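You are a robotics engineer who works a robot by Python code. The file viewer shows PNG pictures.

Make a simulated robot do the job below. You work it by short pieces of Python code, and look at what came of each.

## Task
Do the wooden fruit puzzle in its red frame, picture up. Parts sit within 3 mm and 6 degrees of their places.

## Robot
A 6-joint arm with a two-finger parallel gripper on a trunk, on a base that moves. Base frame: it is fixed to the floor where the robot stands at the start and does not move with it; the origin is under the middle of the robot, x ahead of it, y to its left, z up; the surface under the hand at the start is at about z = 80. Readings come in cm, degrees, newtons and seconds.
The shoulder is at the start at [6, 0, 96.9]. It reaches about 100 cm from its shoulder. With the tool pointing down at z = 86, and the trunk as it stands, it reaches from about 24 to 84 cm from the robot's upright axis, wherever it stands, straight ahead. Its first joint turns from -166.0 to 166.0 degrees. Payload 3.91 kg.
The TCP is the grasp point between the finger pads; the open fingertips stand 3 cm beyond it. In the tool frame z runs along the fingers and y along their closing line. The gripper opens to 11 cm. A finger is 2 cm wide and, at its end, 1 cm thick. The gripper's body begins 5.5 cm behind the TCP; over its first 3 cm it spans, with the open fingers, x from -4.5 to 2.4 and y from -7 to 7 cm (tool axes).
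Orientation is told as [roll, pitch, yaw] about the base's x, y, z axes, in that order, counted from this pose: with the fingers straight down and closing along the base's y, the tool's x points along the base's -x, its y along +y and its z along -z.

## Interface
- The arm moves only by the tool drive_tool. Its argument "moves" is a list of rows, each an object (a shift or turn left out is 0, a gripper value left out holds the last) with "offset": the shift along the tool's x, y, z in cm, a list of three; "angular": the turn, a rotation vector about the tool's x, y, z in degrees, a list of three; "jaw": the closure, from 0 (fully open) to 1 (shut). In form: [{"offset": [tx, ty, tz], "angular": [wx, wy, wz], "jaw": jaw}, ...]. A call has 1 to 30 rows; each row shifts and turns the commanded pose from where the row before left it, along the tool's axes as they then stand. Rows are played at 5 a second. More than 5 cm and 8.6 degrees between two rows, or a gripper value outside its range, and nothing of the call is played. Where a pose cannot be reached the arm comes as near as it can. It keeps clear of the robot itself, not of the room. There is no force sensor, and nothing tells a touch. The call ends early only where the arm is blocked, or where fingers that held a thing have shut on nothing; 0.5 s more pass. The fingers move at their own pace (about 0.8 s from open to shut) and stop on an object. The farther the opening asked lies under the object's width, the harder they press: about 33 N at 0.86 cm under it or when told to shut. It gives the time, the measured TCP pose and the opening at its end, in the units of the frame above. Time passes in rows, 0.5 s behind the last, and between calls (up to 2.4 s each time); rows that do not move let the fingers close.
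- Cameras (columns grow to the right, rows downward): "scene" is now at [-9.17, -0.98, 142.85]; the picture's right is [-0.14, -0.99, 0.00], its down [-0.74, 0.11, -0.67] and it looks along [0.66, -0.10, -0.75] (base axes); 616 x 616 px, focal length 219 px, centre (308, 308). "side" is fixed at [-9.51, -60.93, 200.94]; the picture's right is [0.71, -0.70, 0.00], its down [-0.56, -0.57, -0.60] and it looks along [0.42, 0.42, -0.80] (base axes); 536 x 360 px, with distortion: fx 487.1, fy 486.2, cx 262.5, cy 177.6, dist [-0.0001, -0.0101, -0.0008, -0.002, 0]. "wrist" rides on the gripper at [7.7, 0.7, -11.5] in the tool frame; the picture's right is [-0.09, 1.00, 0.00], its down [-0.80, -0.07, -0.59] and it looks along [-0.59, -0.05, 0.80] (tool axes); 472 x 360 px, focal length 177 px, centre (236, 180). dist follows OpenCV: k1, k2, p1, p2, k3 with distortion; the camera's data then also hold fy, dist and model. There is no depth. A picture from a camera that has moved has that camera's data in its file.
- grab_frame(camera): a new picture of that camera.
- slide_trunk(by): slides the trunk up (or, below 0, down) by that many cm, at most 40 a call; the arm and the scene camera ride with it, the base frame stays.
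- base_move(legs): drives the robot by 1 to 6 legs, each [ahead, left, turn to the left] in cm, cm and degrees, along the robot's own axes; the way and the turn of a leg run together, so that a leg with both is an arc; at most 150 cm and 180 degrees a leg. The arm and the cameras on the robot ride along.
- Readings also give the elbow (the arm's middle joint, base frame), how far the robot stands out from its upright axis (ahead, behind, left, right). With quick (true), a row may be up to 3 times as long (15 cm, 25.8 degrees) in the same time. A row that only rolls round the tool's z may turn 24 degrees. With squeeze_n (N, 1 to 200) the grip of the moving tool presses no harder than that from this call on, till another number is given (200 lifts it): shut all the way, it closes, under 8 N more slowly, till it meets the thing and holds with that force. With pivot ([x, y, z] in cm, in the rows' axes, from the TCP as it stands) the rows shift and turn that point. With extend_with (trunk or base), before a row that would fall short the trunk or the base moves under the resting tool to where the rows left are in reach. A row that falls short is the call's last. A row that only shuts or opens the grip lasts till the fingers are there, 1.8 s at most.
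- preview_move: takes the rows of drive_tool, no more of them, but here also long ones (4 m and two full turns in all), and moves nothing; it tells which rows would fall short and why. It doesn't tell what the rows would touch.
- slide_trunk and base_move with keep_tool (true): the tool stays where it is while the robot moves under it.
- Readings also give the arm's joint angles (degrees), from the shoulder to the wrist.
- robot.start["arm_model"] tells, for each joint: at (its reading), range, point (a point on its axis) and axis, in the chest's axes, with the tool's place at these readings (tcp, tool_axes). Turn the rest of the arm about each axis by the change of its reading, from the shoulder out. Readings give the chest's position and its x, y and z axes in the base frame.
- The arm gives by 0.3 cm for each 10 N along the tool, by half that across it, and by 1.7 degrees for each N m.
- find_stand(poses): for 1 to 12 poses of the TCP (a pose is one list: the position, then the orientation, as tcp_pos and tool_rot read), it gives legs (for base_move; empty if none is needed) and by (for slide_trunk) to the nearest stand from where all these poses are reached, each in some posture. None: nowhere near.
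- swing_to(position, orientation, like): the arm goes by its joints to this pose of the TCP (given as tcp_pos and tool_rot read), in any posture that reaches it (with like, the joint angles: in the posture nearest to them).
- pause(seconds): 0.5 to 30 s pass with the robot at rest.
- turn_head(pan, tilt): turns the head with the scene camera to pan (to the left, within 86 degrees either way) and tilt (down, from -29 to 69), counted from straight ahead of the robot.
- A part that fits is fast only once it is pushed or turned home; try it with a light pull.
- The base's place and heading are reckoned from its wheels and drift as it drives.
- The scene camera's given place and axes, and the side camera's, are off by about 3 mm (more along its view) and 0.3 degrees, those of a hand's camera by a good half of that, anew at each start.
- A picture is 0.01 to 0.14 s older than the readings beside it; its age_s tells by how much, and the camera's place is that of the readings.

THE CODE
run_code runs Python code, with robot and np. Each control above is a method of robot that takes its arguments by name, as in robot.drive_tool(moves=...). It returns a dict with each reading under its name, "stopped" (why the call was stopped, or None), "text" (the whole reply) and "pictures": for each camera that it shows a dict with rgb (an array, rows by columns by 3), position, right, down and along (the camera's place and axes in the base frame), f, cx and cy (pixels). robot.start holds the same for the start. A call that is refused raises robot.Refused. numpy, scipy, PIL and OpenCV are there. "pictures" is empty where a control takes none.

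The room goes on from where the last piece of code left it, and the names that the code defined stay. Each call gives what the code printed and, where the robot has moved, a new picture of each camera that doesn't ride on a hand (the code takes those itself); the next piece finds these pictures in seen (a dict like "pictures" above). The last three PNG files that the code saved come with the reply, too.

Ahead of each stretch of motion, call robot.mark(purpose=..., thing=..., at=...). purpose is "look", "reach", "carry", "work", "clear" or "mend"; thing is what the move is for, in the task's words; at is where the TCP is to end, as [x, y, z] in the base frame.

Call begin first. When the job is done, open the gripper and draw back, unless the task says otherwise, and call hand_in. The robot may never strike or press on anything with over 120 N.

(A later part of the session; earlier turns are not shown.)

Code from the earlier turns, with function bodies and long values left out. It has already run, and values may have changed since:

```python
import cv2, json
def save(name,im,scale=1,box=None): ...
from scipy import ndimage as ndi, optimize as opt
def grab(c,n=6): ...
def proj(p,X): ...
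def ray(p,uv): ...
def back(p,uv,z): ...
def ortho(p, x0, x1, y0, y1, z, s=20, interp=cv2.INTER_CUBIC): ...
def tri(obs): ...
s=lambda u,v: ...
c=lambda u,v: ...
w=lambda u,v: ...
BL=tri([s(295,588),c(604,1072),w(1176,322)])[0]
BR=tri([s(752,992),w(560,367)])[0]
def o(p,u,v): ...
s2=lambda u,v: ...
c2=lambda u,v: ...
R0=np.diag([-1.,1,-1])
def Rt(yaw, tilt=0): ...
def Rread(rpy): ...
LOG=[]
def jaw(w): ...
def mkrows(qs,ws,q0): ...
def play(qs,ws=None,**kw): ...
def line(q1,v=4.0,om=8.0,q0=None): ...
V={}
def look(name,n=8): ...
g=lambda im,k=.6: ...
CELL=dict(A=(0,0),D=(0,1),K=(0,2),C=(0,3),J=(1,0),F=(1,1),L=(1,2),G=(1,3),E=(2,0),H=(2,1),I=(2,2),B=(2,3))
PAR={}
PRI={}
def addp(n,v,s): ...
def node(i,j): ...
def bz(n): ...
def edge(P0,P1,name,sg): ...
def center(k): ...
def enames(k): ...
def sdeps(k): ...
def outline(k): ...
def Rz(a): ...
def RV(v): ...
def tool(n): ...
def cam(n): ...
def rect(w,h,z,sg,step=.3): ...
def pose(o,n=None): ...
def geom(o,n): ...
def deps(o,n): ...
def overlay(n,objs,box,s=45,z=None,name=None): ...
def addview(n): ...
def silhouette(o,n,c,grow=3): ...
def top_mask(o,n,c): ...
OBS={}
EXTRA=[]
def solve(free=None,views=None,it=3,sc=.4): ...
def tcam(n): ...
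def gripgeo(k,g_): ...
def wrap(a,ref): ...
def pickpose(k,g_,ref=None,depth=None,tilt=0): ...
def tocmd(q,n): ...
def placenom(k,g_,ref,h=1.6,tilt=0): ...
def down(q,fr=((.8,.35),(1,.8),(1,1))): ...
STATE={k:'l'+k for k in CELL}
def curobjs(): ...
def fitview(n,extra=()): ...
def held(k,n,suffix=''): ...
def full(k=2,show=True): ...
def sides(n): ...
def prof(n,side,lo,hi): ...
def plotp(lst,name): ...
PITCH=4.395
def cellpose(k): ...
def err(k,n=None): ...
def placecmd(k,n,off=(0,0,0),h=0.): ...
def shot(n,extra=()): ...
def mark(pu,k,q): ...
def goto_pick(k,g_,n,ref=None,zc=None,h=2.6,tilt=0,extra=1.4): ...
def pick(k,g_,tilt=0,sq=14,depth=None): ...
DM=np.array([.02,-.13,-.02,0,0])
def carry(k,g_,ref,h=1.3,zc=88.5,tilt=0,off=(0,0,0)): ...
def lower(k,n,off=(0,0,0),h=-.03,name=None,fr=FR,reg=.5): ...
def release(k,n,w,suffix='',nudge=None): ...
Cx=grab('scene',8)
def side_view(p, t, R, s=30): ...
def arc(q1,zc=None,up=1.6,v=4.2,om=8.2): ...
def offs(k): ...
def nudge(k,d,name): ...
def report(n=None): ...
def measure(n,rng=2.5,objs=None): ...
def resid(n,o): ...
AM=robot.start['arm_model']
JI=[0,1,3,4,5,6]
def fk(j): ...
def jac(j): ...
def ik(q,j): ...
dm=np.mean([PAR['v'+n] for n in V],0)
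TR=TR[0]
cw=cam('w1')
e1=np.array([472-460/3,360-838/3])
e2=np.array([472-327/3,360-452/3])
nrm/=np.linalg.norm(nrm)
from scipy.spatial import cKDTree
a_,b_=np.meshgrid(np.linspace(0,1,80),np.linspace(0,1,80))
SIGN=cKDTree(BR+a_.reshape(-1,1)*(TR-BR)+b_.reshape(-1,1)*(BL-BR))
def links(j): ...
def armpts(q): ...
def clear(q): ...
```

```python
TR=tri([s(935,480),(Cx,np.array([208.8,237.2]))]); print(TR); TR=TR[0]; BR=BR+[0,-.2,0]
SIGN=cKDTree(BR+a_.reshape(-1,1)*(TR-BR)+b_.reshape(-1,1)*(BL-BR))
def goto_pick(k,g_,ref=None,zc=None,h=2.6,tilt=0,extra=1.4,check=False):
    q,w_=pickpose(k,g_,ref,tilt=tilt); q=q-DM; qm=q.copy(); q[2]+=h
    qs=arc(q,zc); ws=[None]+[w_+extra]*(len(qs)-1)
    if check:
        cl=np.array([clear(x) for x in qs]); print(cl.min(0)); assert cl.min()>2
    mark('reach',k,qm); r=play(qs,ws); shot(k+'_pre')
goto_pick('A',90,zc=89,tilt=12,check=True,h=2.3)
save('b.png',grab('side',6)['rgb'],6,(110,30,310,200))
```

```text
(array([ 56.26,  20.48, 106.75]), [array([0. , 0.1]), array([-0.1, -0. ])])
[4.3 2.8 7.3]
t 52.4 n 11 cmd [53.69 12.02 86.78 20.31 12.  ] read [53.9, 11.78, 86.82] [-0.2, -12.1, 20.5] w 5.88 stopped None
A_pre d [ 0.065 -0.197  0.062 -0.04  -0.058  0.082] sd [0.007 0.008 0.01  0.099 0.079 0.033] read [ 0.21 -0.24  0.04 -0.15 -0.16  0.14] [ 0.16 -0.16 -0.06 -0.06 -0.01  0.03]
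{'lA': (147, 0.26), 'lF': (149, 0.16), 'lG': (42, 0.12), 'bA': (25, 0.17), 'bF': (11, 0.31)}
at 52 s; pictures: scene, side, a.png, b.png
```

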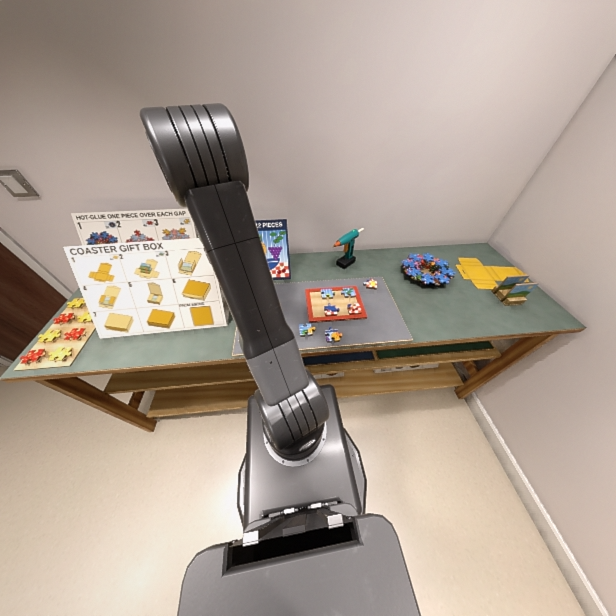

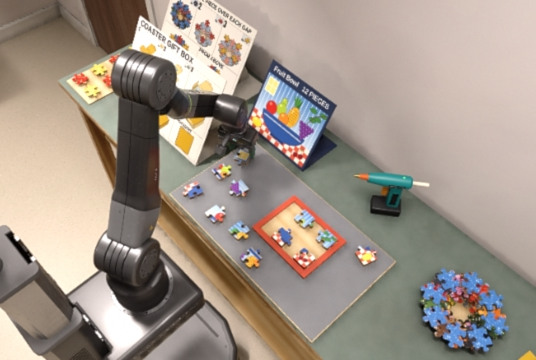

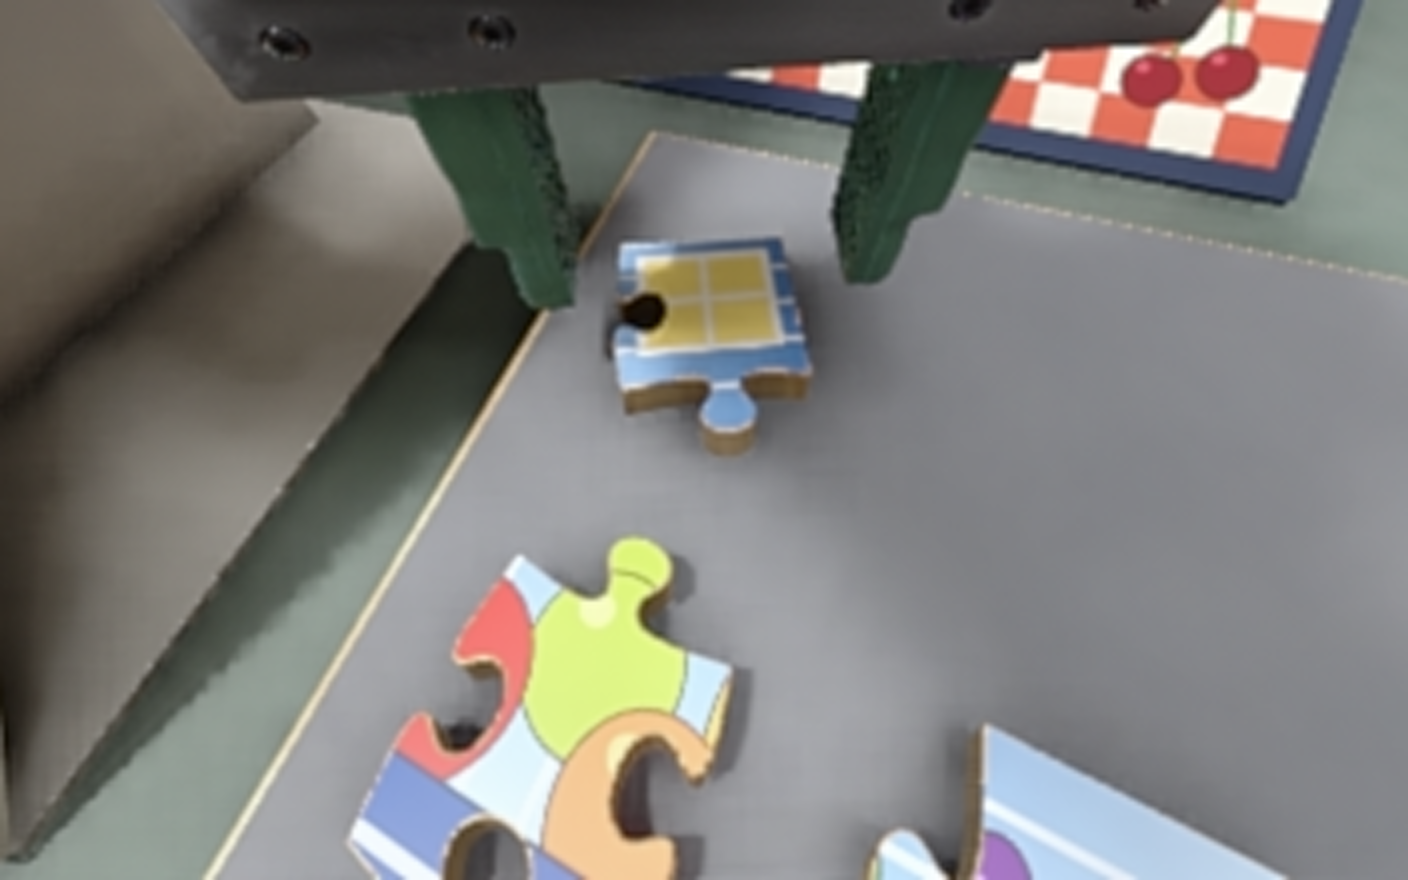

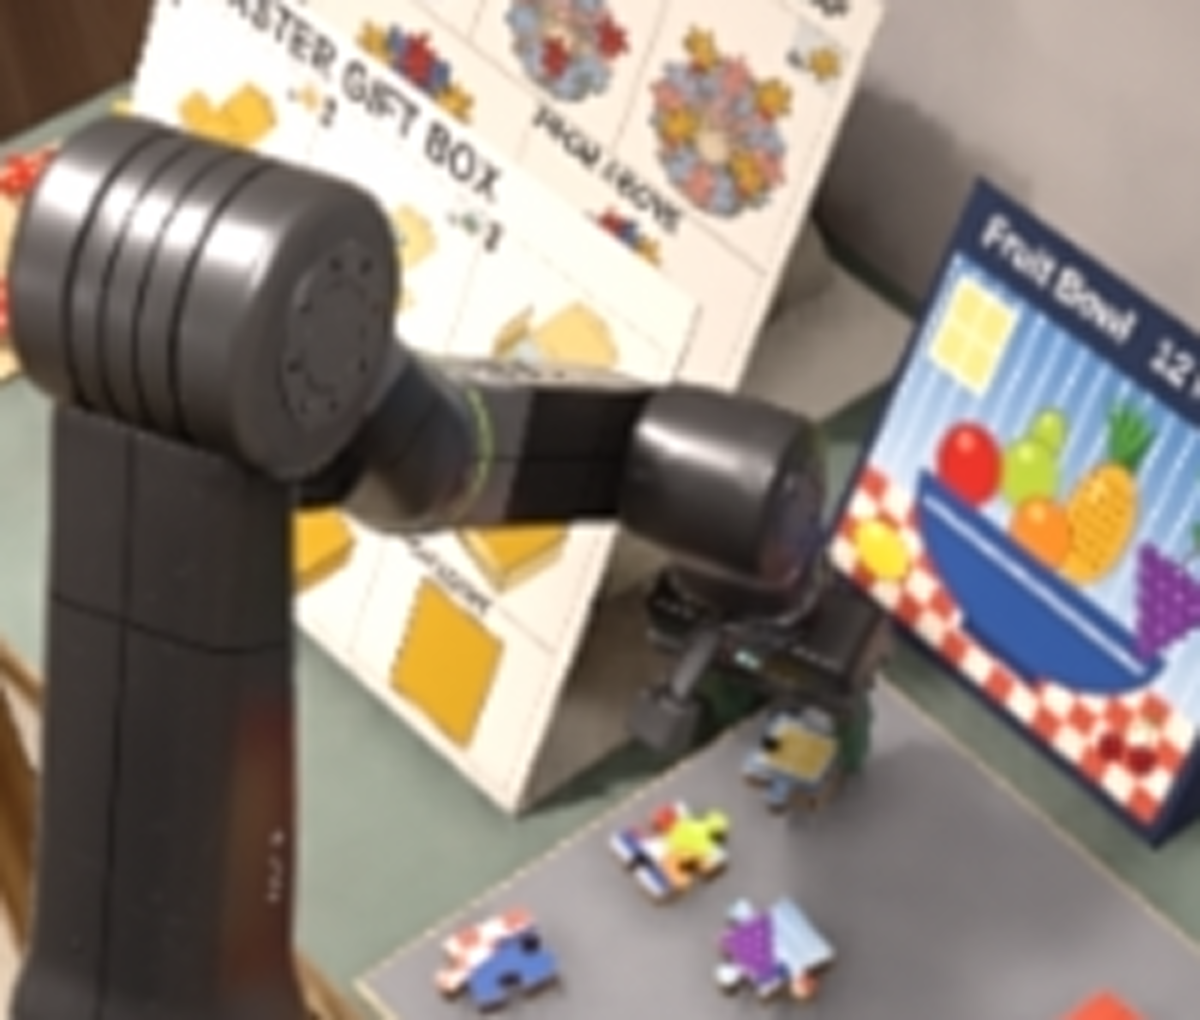

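```python
GAP=.115
RC={v:k for k,v in CELL.items()}
def gaps(k,E):
    Pn,N,side=outline(k); r_,c_=CELL[k]; out=np.zeros(len(Pn))
    disp=lambda e,P_:e[:2]+np.radians(e[2])*np.c_[-P_[:,1],P_[:,0]]
    for s_,(dr,dc) in enumerate([(1,0),(0,1),(-1,0),(0,-1)]):
        m=side==s_; nb=RC.get((r_+dr,c_+dc)); d=disp(E[k],Pn[m])
        if nb and nb not in E: out[m]=9; continue
        if nb: d=d-disp(E[nb],Pn[m]+np.array([dr,dc,0])*PITCH)
        out[m]=GAP-(d*N[m,:2]).sum(1)
    return out,side
def best(k):
    E={j:err(j)[[0,1,3]] for j in CELL if STATE[j][0]=='p' and j!=k}; un=[j for j in CELL if j not in E]
    def f(x):
        E2=dict(E); E2.update({j:x[3*i:3*i+3]*[.1,.1,1] for i,j in enumerate(un)})
        E3=dict(E); E3[k]=E2[k]
        return np.log(sum(np.exp(-gaps(j,E2)[0]/.03).sum() for j in un)+2*np.exp(-gaps(k,E3)[0]/.03).sum())
    x=opt.minimize(f,np.zeros(3*len(un)),method='BFGS').x; i=un.index(k); e=x[3*i:3*i+3]*[.1,.1,1]
    E[k]=e; gp,side=gaps(k,E); print('best',k,e,'min gaps b,r,t,l',[round(float(gp[side==s_].min()),3) for s_ in range(4)]); return e
def carry(k,g_,ref,h=1.5,zc=88.5,tilt=0,off=None,check=False):
    off=best(k) if off is None else off
    hq=PAR[STATE[k]]; c_=cellpose(k); Rr=Rt(0,tilt)@R0@RV([hq[3],hq[4],0])@Rz(hq[5])
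    yaw=wrap(c_[2]+off[2]-np.degrees(np.arctan2(Rr[1,0],Rr[0,0])),ref)
    q=np.r_[np.r_[c_[:2],PAR['zp'][0]]+Rz(c_[2])@[off[0],off[1],0]-Rt(yaw,tilt)@R0@hq[:3],yaw,tilt]-DM
    qm=q.copy(); q[2]+=h; qs=arc(q,zc)
    if check:
        cl=np.array([clear(x) for x in qs]); print(cl.min(0)); assert cl.min()>2
    mark('carry',k,qm); r=play(qs); shot(k+'_hov'); print('hover err',err(k,k+'_hov'))
if pick('A',90,tilt=12,depth=.52):
    carry('A',90,90,tilt=12,check=True)
    sd=full(1); report('A_hov'); best('A')
```

```text
t 54.7 n 4 cmd [53.62 12.1  84.49 20.23 12.  ] read [53.72, 11.9, 84.59] [-0.1, -11.8, 20.0] w 4.41 stopped None
expected width 4.43868750161989
A_grip d [ 0.102 -0.153  0.122 -0.08   0.189 -0.288] sd [0.005 0.005 0.015 0.093 0.099 0.035] read [ 0.1  -0.2   0.1  -0.16  0.15 -0.25] [ 0.15 -0.25  0.09 -0.15  0.19 -0.35]
hA [  0.255  -0.098  -2.58    0.453  12.083 -90.077] [0.017 0.011 0.027 0.321 0.253 0.248]
{'hA': (108, 0.27), 'lF': (154, 0.19), 'lG': (51, 0.09), 'bF': (12, 0.24)}
best A [0.015 0.04  0.27 ] min gaps b,r,t,l [9.0, 0.064, 0.09, 0.065]
[4.  2.9 7.1]
t 57.9 n 11 cmd [ 50.91 -13.69  86.69  87.41  12.  ] read [51.06, -13.76, 86.68] [0.0, -12.1, 87.4] w 4.41 stopped None
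A_hov d [ 0.128 -0.098 -0.045  0.137  0.07   0.031] sd [0.004 0.006 0.009 0.036 0.033 0.021] read [ 0.15 -0.07 -0.01  0.1  -0.   -0.01] [ 0.2  -0.18 -0.05  0.01 -0.07 -0.04]
{'hA': (109, 0.33), 'pD': (138, 0.21), 'lK': (172, 0.15), 'lL': (91, 0.19), 'pH': (168, 0.18), 'bK': (50, 0.17), 'bL': (35, 0.13), 'fo': (68, 0.22), 'fi': (33, 0.13), 'ff': (32, 0.11)}
hover err [ 0.133  0.076  1.439  0.302  0.523 -0.074]
mount [ 0.191  0.166 -0.001  0.214 -0.118  0.041] [0.015 0.014 0.028 0.025 0.027 0.051]
shape [4.392 4.389 0.061 0.121 0.13  0.11  0.306 0.202 0.205] [0.004 0.004 0.001 0.005 0.003 0.008 0.01  0.006 0.007]
zl [82.141] [0.033]
th [1.212] [0.004]
zp [82.745] [0.033]
frame [ 46.301 -19.445  -2.918] [0.013 0.014 0.048]
fsz [17.701 13.271  1.661 81.94   0.428  0.   ] [0.019 0.016 0.006 0.033 0.005 0.02 ]
bias [ 0.198  0.117  0.526 -0.092] [0.02  0.021 0.026 0.053]

HELD A [ 0.13   0.078  1.449  0.444  0.615 -0.373] [  0.258  -0.085  -2.552   0.542  11.77  -89.967]
D [ 0.059  0.07  -0.152]; C [0.024 0.063 0.134]; H [ 0.066  0.045 -0.441]; B [ 0.025  0.072 -0.204]; 
best A [0.017 0.037 0.292] min gaps b,r,t,l [9.0, 0.064, 0.087, 0.067]
at 58 s; pictures: scene, side, b.png, a.png
```

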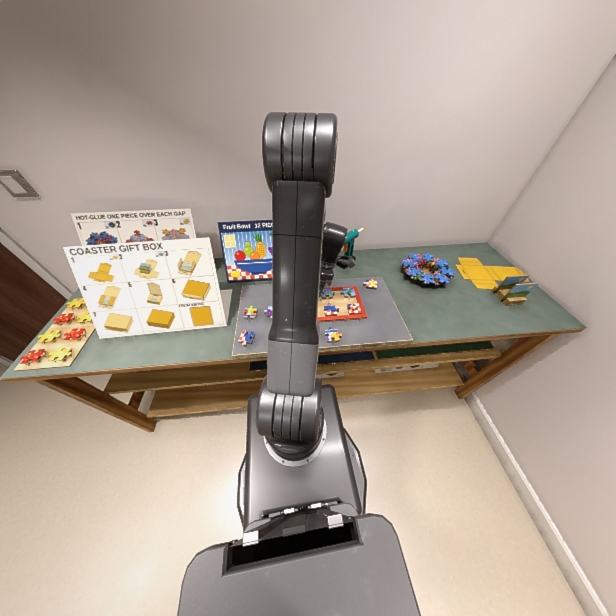

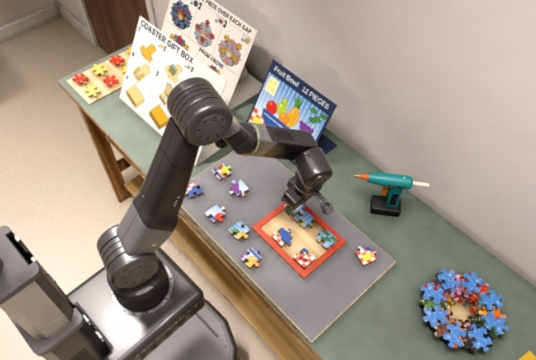

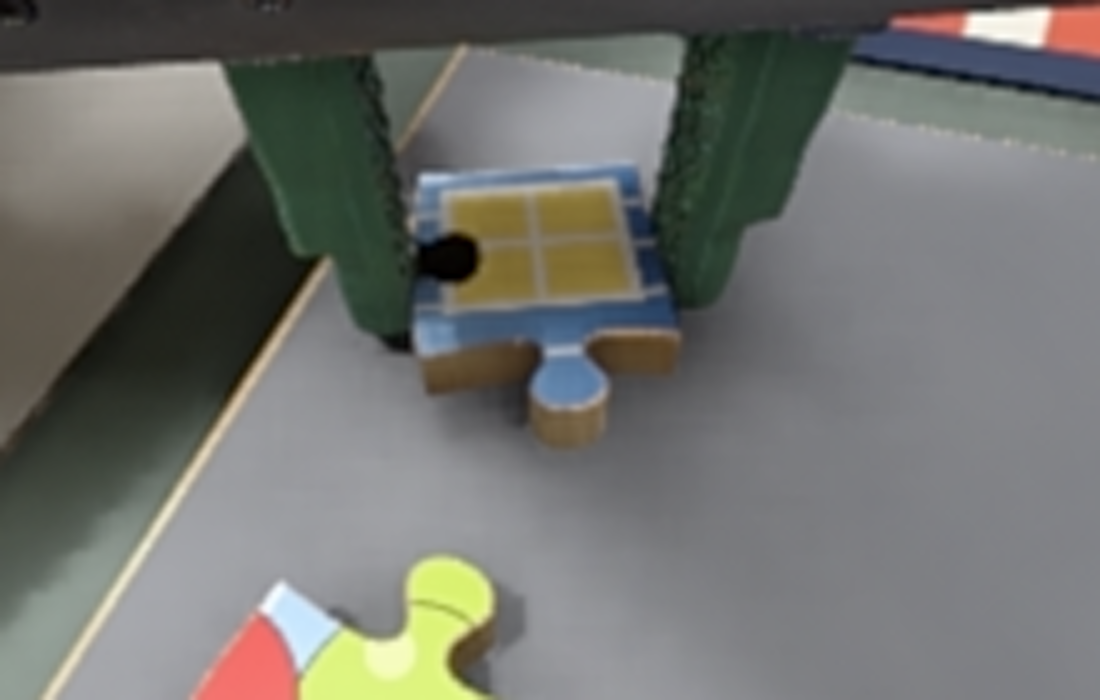

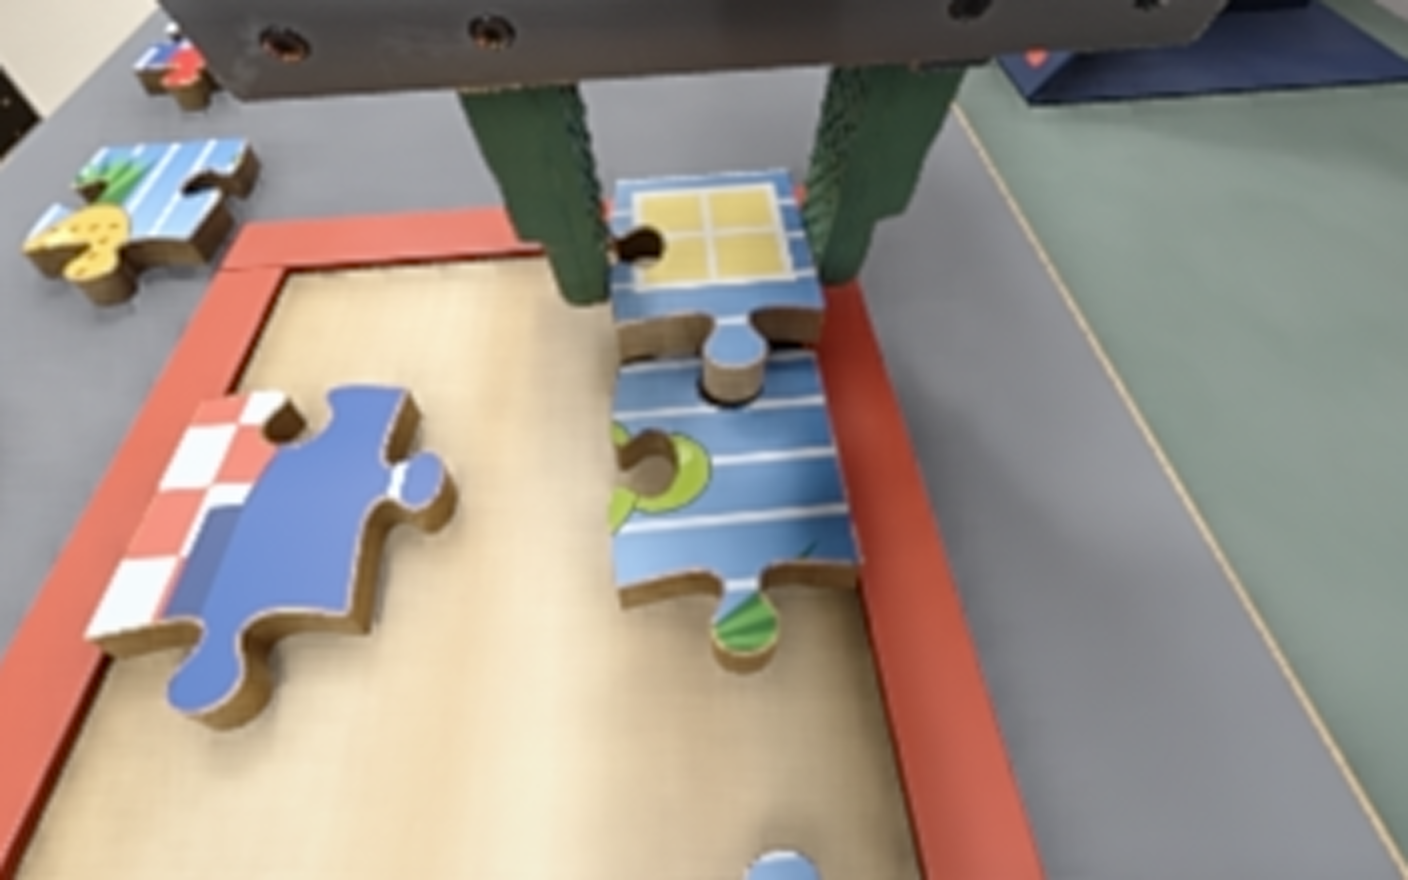

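```python
def patch(k,n,s=80,o=None,z=0.):
    t,R=pose(o or STATE[k],n); xs=3.8-(np.arange(int(7.6*s))+.5)/s
    X=np.stack(np.broadcast_arrays(xs[:,None],xs[None,:],z),-1)@R.T+t; uv=(proj(cam(n),X)-.5).astype(np.float32)
    return cv2.remap(V[n]['rgb'].astype(np.float32),uv[...,0],uv[...,1],cv2.INTER_CUBIC)
def showp(k,ns,name='c.png',s=80,o=None):
    ims=[]
    for n in ns:
        im=np.ascontiguousarray(g(patch(k,n,s,o),.8).astype(np.uint8))
        for x in outline(k)[0]: cv2.circle(im,(int(((3.8-x[1])*s-.5)*16),int(((3.8-x[0])*s-.5)*16)),16,(255,0,255),-1,cv2.LINE_AA,4)
        ims.append(im)
    save(name,np.hstack(ims))
showp('A',['A_grip','A_hov'],s=90)
```

```text
at 58 s; pictures: c.png
```

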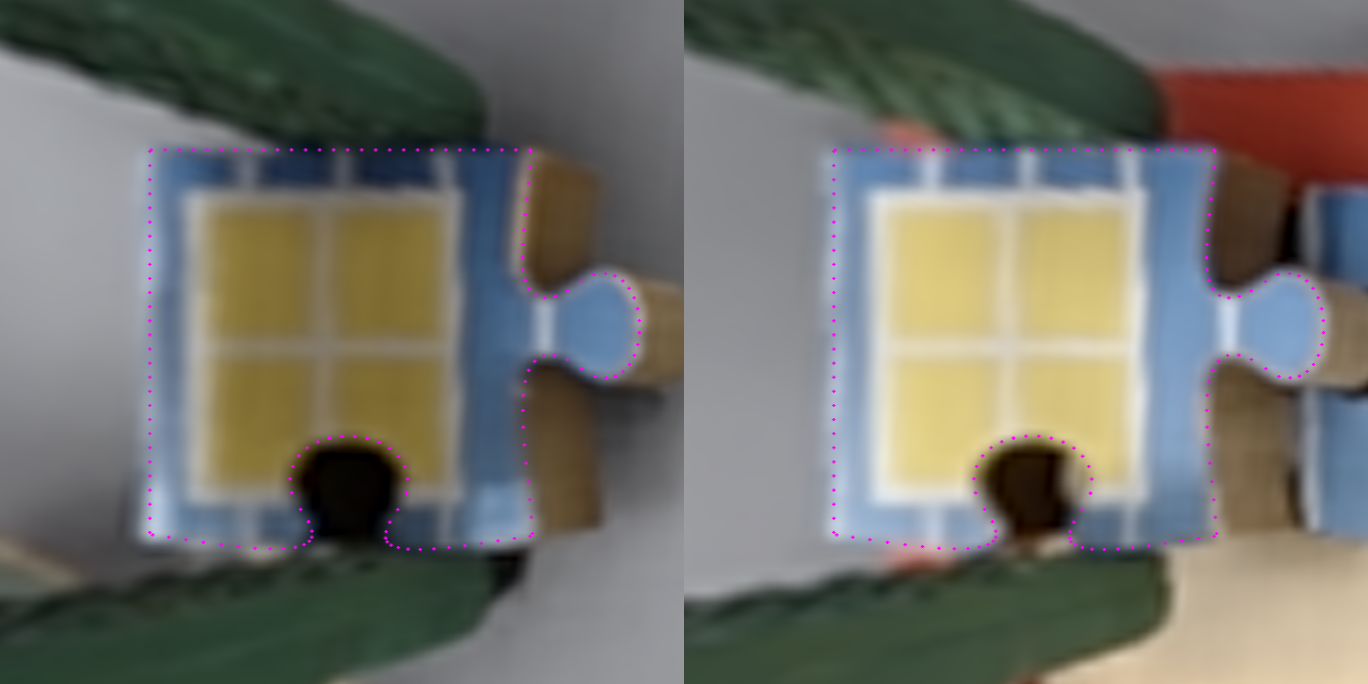

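```python
FR2=((1,.05),(1,.3),(1,.7),(1,1))
def moved(n):
    # fit each piece on its own in this picture and tell its shift from the model
    out={}
    for o in [o for m,o in list(OBS) if m==n and o[0] in 'ph']:
        old=PAR[o].copy(); pri=PRI[o]; PRI[o]=(old.copy(),np.array([.3,.3,.03,2,2,5]) if o[0]=='h' else np.array([.2,.2,3])); ex=EXTRA[:]; EXTRA[:]=[]
        for rng in(2.5,1.5):
            measure(n,rng,[o])
            if (n,o) in OBS: solve([o],[n])
        out[o]=(PAR[o]-old).round(2); PAR[o]=old; PRI[o]=pri; EXTRA[:]=ex; measure(n,1.5,[o])
    print('shift',{k:v.tolist() for k,v in out.items()}); return out
lower('A','A_hov',(.045,.05,.2),h=.6,name='A_mid',fr=FR2,reg=0); _=moved('A_mid')
```

```text
t 59.0 n 4 cmd [ 50.82 -13.71  85.85  87.17  12.  ] read [50.91, -13.75, 85.92] [0.1, -12.2, 86.9] w 4.41 stopped None
A_mid d [ 0.167 -0.033 -0.036  0.009  0.124 -0.081] sd [0.004 0.007 0.01  0.036 0.034 0.025] read [ 0.09 -0.04  0.07  0.2   0.09 -0.25] [ 0.18  0.01 -0.03  0.11  0.08 -0.41]
{'hA': (108, 0.21), 'pD': (117, 0.44), 'lK': (159, 0.13), 'lL': (71, 0.18), 'pH': (169, 0.18), 'bK': (57, 0.23), 'bL': (34, 0.15), 'fo': (64, 0.26), 'fi': (33, 0.11), 'ff': (31, 0.08)}
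set err [ 0.062  0.127  0.622  0.094  0.65  -0.266]
shift {'hA': [0.02, 0.01, 0.0, -0.61, -0.48, 0.29], 'pD': [-0.02, -0.05, -0.35], 'pH': [0.01, 0.02, 0.18]}
at 59 s; pictures: scene, side, a.png
```

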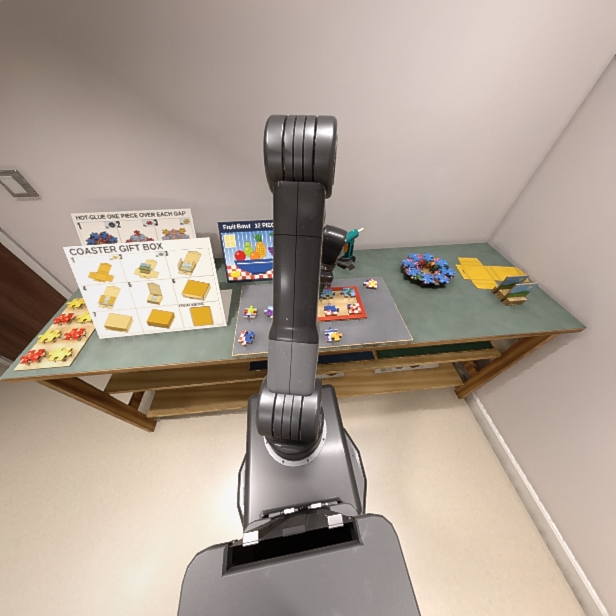

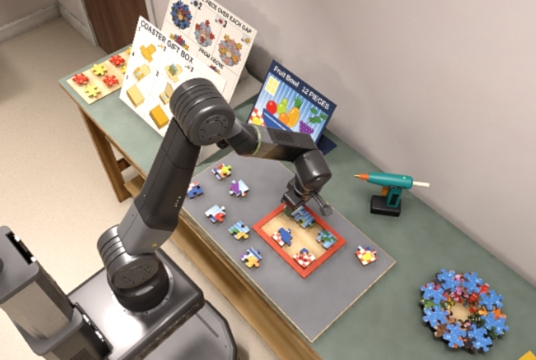

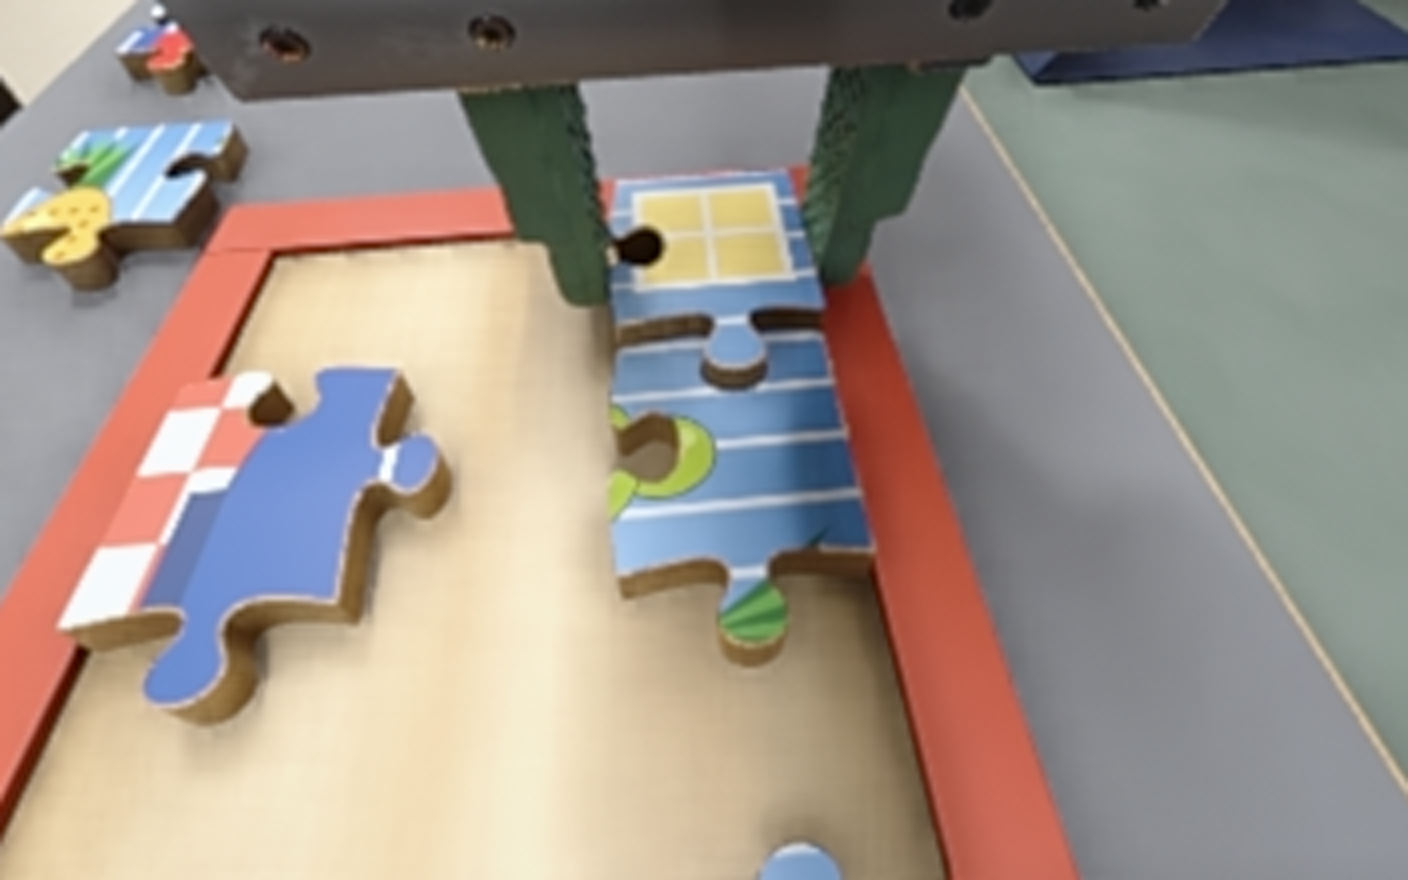

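```python
CNT=[0]
def renew(ks,n):
    os_=[]
    for k in ks:
        CNT[0]+=1; old=STATE[k]; o=old[:2]+str(CNT[0]); addp(o,PAR[old],[.15,.15,2] if o[0]!='h' else [.2,.2,.1,3,3,3]); STATE[k]=o; os_.append(o); OBS.pop((n,old),None); OBS.pop((n,'b'+old[1:]),None)
    fitview(n,os_)
renew('D','A_mid'); report('A_mid'); sides('A_mid'); sides('A_hov'); _=moved('A_hov'); e=best('A')
showp('D',['A_hov','A_mid'],s=90)
```

```text
A_mid d [ 0.161 -0.077 -0.054  0.161  0.147 -0.263] sd [0.005 0.005 0.009 0.036 0.032 0.022] read [ 0.09 -0.04  0.07  0.2   0.09 -0.25] [ 0.18  0.01 -0.03  0.11  0.08 -0.41]
pD1 [ 50.821 -17.499  -3.552] [0.007 0.007 0.153]
{'hA': (108, 0.21), 'pD1': (117, 0.21), 'lK': (159, 0.14), 'pC': (9, 0.1), 'lL': (71, 0.17), 'pH': (170, 0.15), 'bK': (57, 0.17), 'bL': (34, 0.13), 'fo': (66, 0.19), 'fi': (33, 0.13), 'ff': (31, 0.05)}

HELD A [ 0.059  0.091  0.606 -0.086  0.671 -0.42 ] [  0.258  -0.085  -2.552   0.542  11.77  -89.967]
D [ 0.019 -0.024 -0.634]; C [0.024 0.063 0.134]; H [ 0.066  0.045 -0.441]; B [ 0.025  0.072 -0.204]; 
A_mid fo {'T': (24, -0.1), 'B': (28, -0.23), 'L': (14, -0.15)}
A_mid fi {'B': (17, 0.2), 'L': (16, -0.11)}
A_mid ff {'B': (15, 0.04), 'L': (16, -0.03)}
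A_hov fo {'T': (25, -0.17), 'B': (28, -0.25), 'L': (15, -0.21)}
A_hov fi {'B': (17, 0.14), 'L': (16, -0.08)}
A_hov ff {'B': (16, 0.06), 'L': (16, -0.06)}
shift {'hA': [0.03, 0.01, 0.0, -0.63, -0.64, 0.34], 'pD': [-0.0, -0.0, 0.06], 'pH': [0.0, 0.0, 0.02]}
best A [ 0.011 -0.004  0.105] min gaps b,r,t,l [9.0, 0.086, 0.1, 0.116]
at 59 s; pictures: c.png
```

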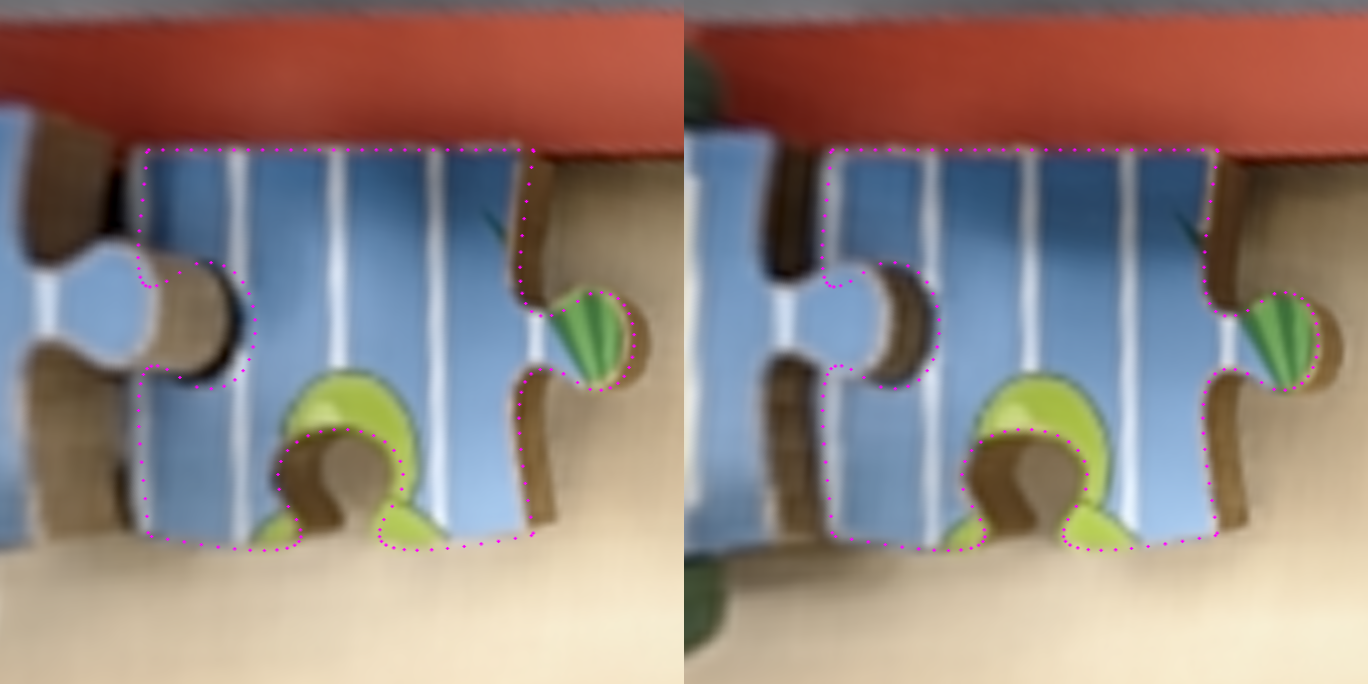

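```python
lower('A','A_mid',(.02,.05,0.),h=-.03,fr=((1,.1),(1,.55),(1,1)),reg=0); _=moved('A_set')
```

```text
t 59.9 n 3 cmd [ 50.78 -13.75  85.21  87.25  12.  ] read [50.88, -13.81, 85.34] [0.1, -12.2, 86.9] w 4.41 stopped None
A_set d [ 0.104 -0.091  0.024  0.188  0.156 -0.351] sd [0.004 0.004 0.008 0.033 0.031 0.02 ] read [ 0.1  -0.06  0.13  0.2   0.09 -0.33] [ 0.09 -0.18  0.06  0.24  0.07 -0.38]
{'hA': (108, 0.24), 'pD1': (117, 0.23), 'lK': (152, 0.16), 'pC': (11, 0.29), 'lL': (61, 0.19), 'pH': (170, 0.16), 'bK': (56, 0.18), 'bL': (32, 0.16), 'fo': (75, 0.19), 'fi': (31, 0.15), 'ff': (31, 0.07)}
set err [-0.036  0.034  0.048 -0.088  0.68  -0.447]
shift {'hA': [0.04, 0.01, -0.0, -0.66, -0.42, 0.41], 'pD1': [-0.01, -0.0, 0.26], 'pC': [0.04, 0.01, 0.72], 'pH': [0.0, -0.0, 0.07]}
at 60 s; pictures: scene, side, a.png
```

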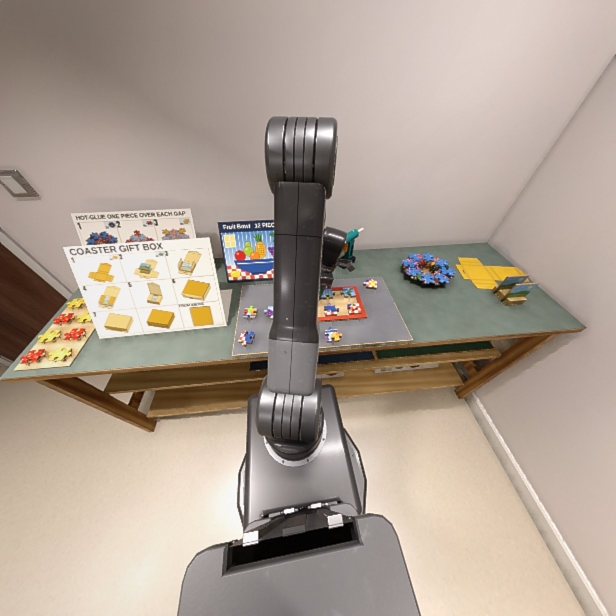

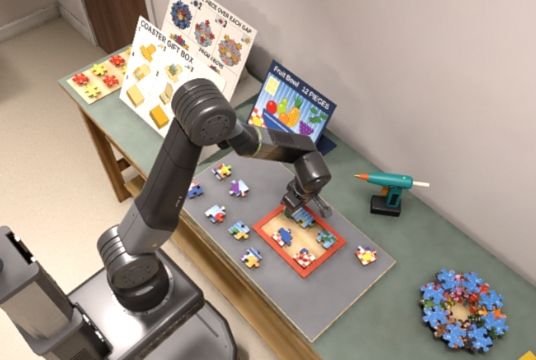

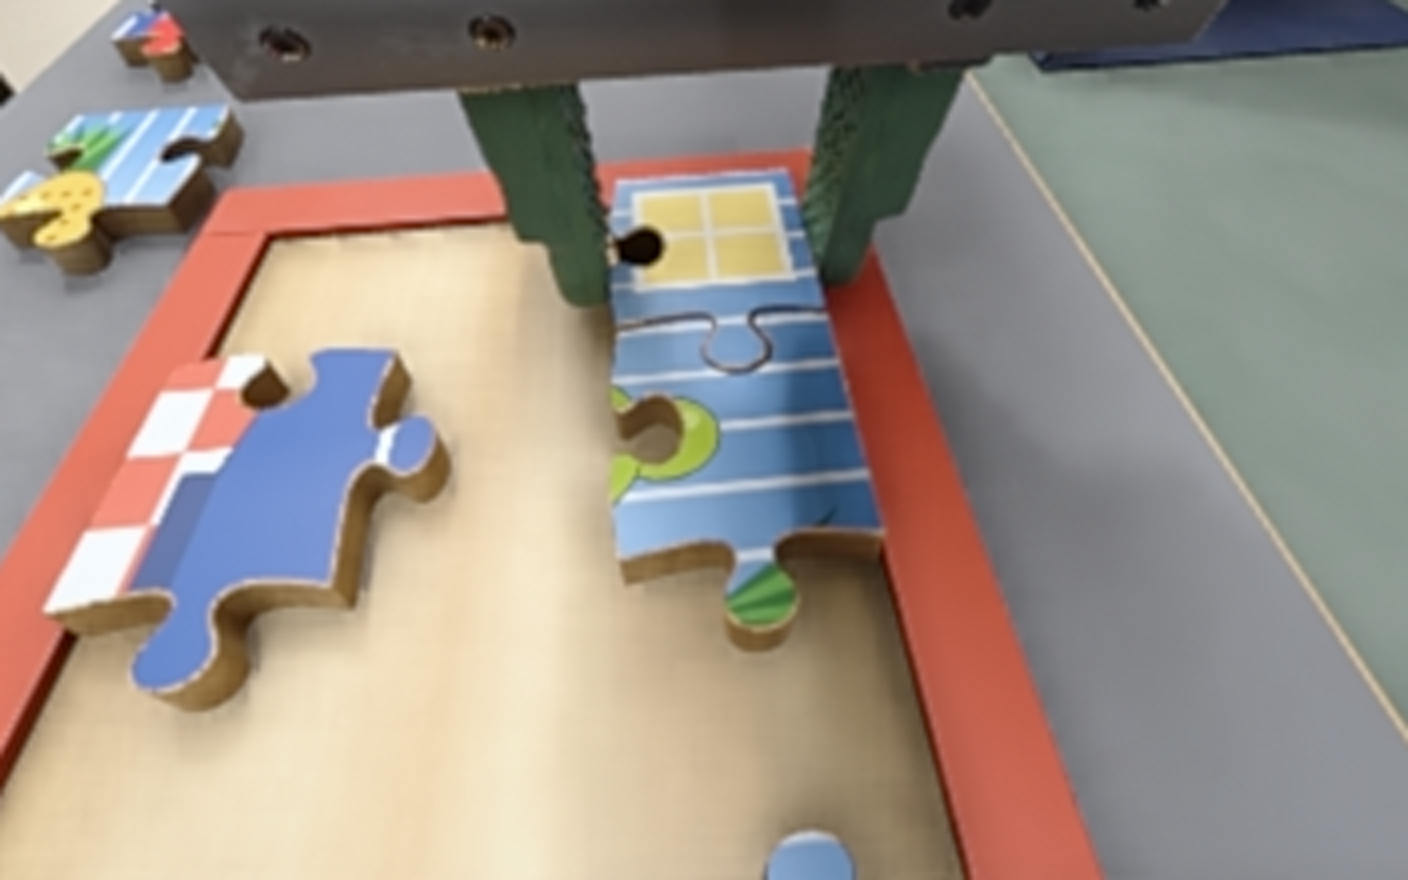

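```python
release('A','A_set',5.8); _=moved('A_rel')
DM[:3]=[.08,-.12,.02]
goto_pick('I',90,zc=89,check=True)
```

```text
t 60.5 n 1 cmd [ 50.78 -13.75  85.21  87.25  12.  ] read [50.8, -13.9, 85.15] [0.1, -12.2, 86.9] w 5.81 stopped None
A_rel d [ 0.118 -0.122 -0.047  0.194  0.196 -0.349] sd [0.004 0.005 0.008 0.033 0.03  0.021] read [ 0.02 -0.15 -0.06  0.2   0.09 -0.33] [ 0.13 -0.18 -0.02  0.2   0.21 -0.41]
pA [ 50.99  -13.125  -3.161] [0.008 0.013 0.304]
{'pA': (101, 0.15), 'pD1': (116, 0.31), 'lK': (152, 0.14), 'pC': (11, 0.36), 'lL': (59, 0.18), 'pH': (168, 0.17), 'bK': (55, 0.15), 'bL': (31, 0.17), 'fo': (77, 0.21), 'fi': (29, 0.13), 'ff': (28, 0.07)}
placed A [-0.034 -0.042  0.    -0.243  0.     0.   ]
shift {'pA': [-0.0, -0.0, -0.0], 'pD1': [-0.01, -0.0, 0.36], 'pC': [0.01, 0.01, -0.37], 'pH': [0.0, 0.0, 0.12]}
[15.6  7.4 15.9]
t 64.7 n 15 cmd [ 34.7   13.08  87.14 -16.14   0.  ] read [34.76, 12.96, 87.23] [0.1, 0.1, -16.2] w 5.81 stopped None
I_pre d [ 0.085 -0.183  0.011  0.057  0.135 -0.169] sd [0.011 0.007 0.018 0.031 0.057 0.021] read [ 0.06 -0.12  0.09  0.12  0.07 -0.06] [ 0.05 -0.12 -0.05 -0.    0.17 -0.14]
{'lK': (120, 0.15), 'lJ': (132, 0.21), 'lL': (137, 0.18), 'lE': (10, 0.24), 'pH': (55, 0.17), 'lI': (170, 0.38), 'pB': (151, 0.22), 'bK': (42, 0.17), 'bJ': (34, 0.11), 'bL': (47, 0.27), 'bI': (25, 0.2), 'fo': (51, 0.1), 'fi': (12, 0.16)}
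at 65 s; pictures: scene, side, a.png
```

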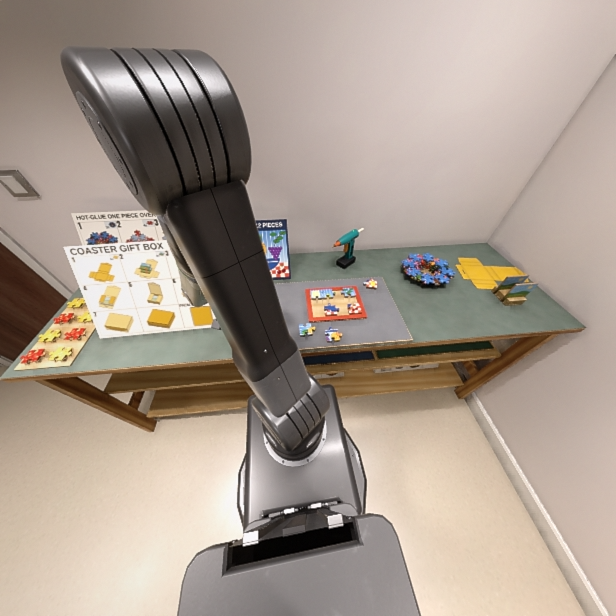

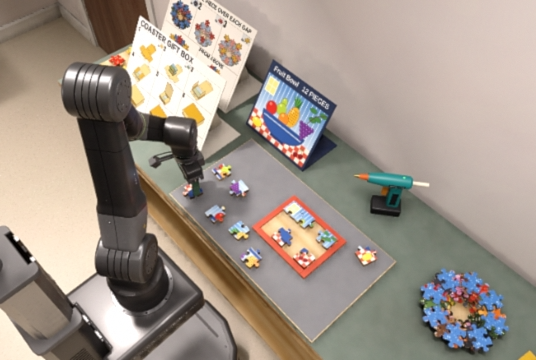

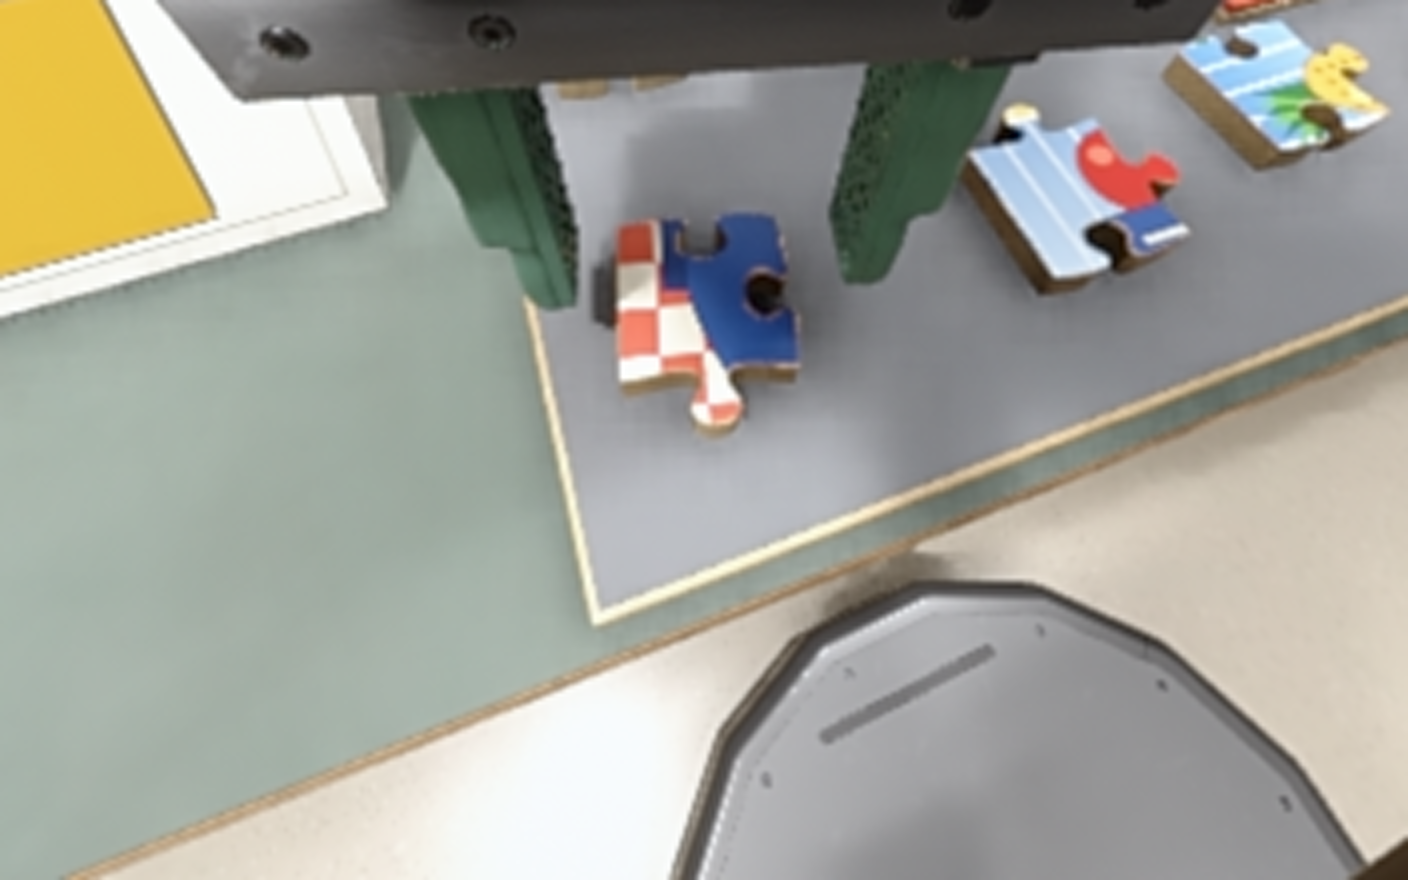

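```python
renew('D','A_rel')
if pick('I',90):
    carry('I',90,90,check=True)
    sd=full(1); report('I_hov'); e=best('I'); _=moved('I_hov'); showp('I',['I_grip','I_hov'],s=90)
```

```text
A_rel d [ 0.113 -0.127 -0.054  0.238  0.2   -0.381] sd [0.004 0.005 0.007 0.034 0.028 0.022] read [ 0.02 -0.15 -0.06  0.2   0.09 -0.33] [ 0.13 -0.18 -0.02  0.2   0.21 -0.41]
pD2 [ 50.799 -17.51   -3.221] [0.007 0.007 0.173]
{'pA': (101, 0.17), 'pD2': (115, 0.27), 'lK': (152, 0.15), 'pC': (12, 0.18), 'lL': (59, 0.19), 'pH': (168, 0.16), 'bK': (55, 0.14), 'bL': (31, 0.18), 'fo': (77, 0.15), 'fi': (29, 0.14), 'ff': (28, 0.09)}
t 67.0 n 4 cmd [ 34.69  13.14  84.55 -15.97   0.  ] read [34.85, 12.94, 84.53] [-0.2, 0.1, -16.2] w 4.41 stopped None
expected width 4.418788656997356
I_grip d [ 0.119 -0.177 -0.004 -0.157  0.306 -0.347] sd [0.014 0.019 0.026 0.038 0.058 0.031] read [ 0.16 -0.2  -0.02 -0.16  0.15 -0.23] [ 0.14 -0.17 -0.08 -0.09  0.23 -0.44]
hI [  0.104   0.105  -2.406   0.247   0.063 -90.2  ] [0.017 0.01  0.03  0.351 0.298 0.234]
{'lK': (131, 0.16), 'lJ': (123, 0.2), 'lL': (75, 0.2), 'lE': (14, 0.31), 'pH': (59, 0.21), 'hI': (124, 0.27), 'pB': (134, 0.2), 'bK': (32, 0.19), 'bJ': (47, 0.08), 'bL': (39, 0.27), 'fo': (43, 0.08), 'fi': (11, 0.13)}
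best I [ 0.028  0.056 -0.259] min gaps b,r,t,l [0.134, 0.093, 9.0, 0.097]
[15.2  7.  15.4]
t 71.0 n 15 cmd [ 41.85 -21.35  86.63  87.02   0.  ] read [41.83, -21.41, 86.76] [0.2, -0.2, 87.0] w 4.41 stopped None
I_hov d [ 0.054 -0.162  0.094  0.117  0.1   -0.169] sd [0.005 0.006 0.005 0.062 0.036 0.023] read [-0.02 -0.06  0.13  0.21  0.19 -0.02] [-0.02 -0.16  0.07  0.15  0.11 -0.25]
{'pD2': (65, 0.24), 'pC': (152, 0.18), 'lL': (114, 0.14), 'pH': (49, 0.23), 'hI': (110, 0.35), 'pB': (106, 0.15), 'bL': (50, 0.19), 'fo': (93, 0.18), 'fi': (25, 0.15), 'ff': (10, 0.14)}
hover err [-0.004  0.019  1.575 -0.427  0.35  -0.068]
mount [ 0.186  0.163 -0.     0.214 -0.098  0.061] [0.014 0.013 0.027 0.023 0.024 0.045]
shape [4.393 4.391 0.062 0.12  0.13  0.109 0.307 0.202 0.204] [0.004 0.004 0.001 0.004 0.003 0.008 0.01  0.006 0.006]
zl [82.145] [0.031]
th [1.221] [0.003]
zp [82.751] [0.031]
frame [ 46.293 -19.439  -2.935] [0.012 0.012 0.042]
fsz [17.701 13.287  1.654 81.947  0.435  0.   ] [0.017 0.014 0.005 0.031 0.004 0.02 ]
bias [ 0.2    0.097  0.578 -0.043] [0.018 0.019 0.022 0.046]
A [-0.041 -0.054 -0.273]; D [-0.    -0.033 -0.232]; C [0.027 0.063 0.16 ]; H [ 0.068  0.039 -0.354]; 
HELD I [-0.006  0.018  1.567 -0.329  0.43  -0.086] [  0.103   0.101  -2.412   0.346   0.079 -90.127]
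B [ 0.027  0.065 -0.099]; 
best I [ 0.03   0.05  -0.263] min gaps b,r,t,l [0.136, 0.092, 9.0, 0.096]
shift {'pD2': [0.02, 0.02, -0.09], 'pC': [0.01, -0.01, -0.04], 'pH': [0.0, -0.04, 0.3], 'hI': [0.02, 0.0, -0.01, 1.8, -0.55, 0.25], 'pB': [-0.0, -0.01, -0.0]}
at 71 s; pictures: scene, side, b.png, a.png, c.png
```

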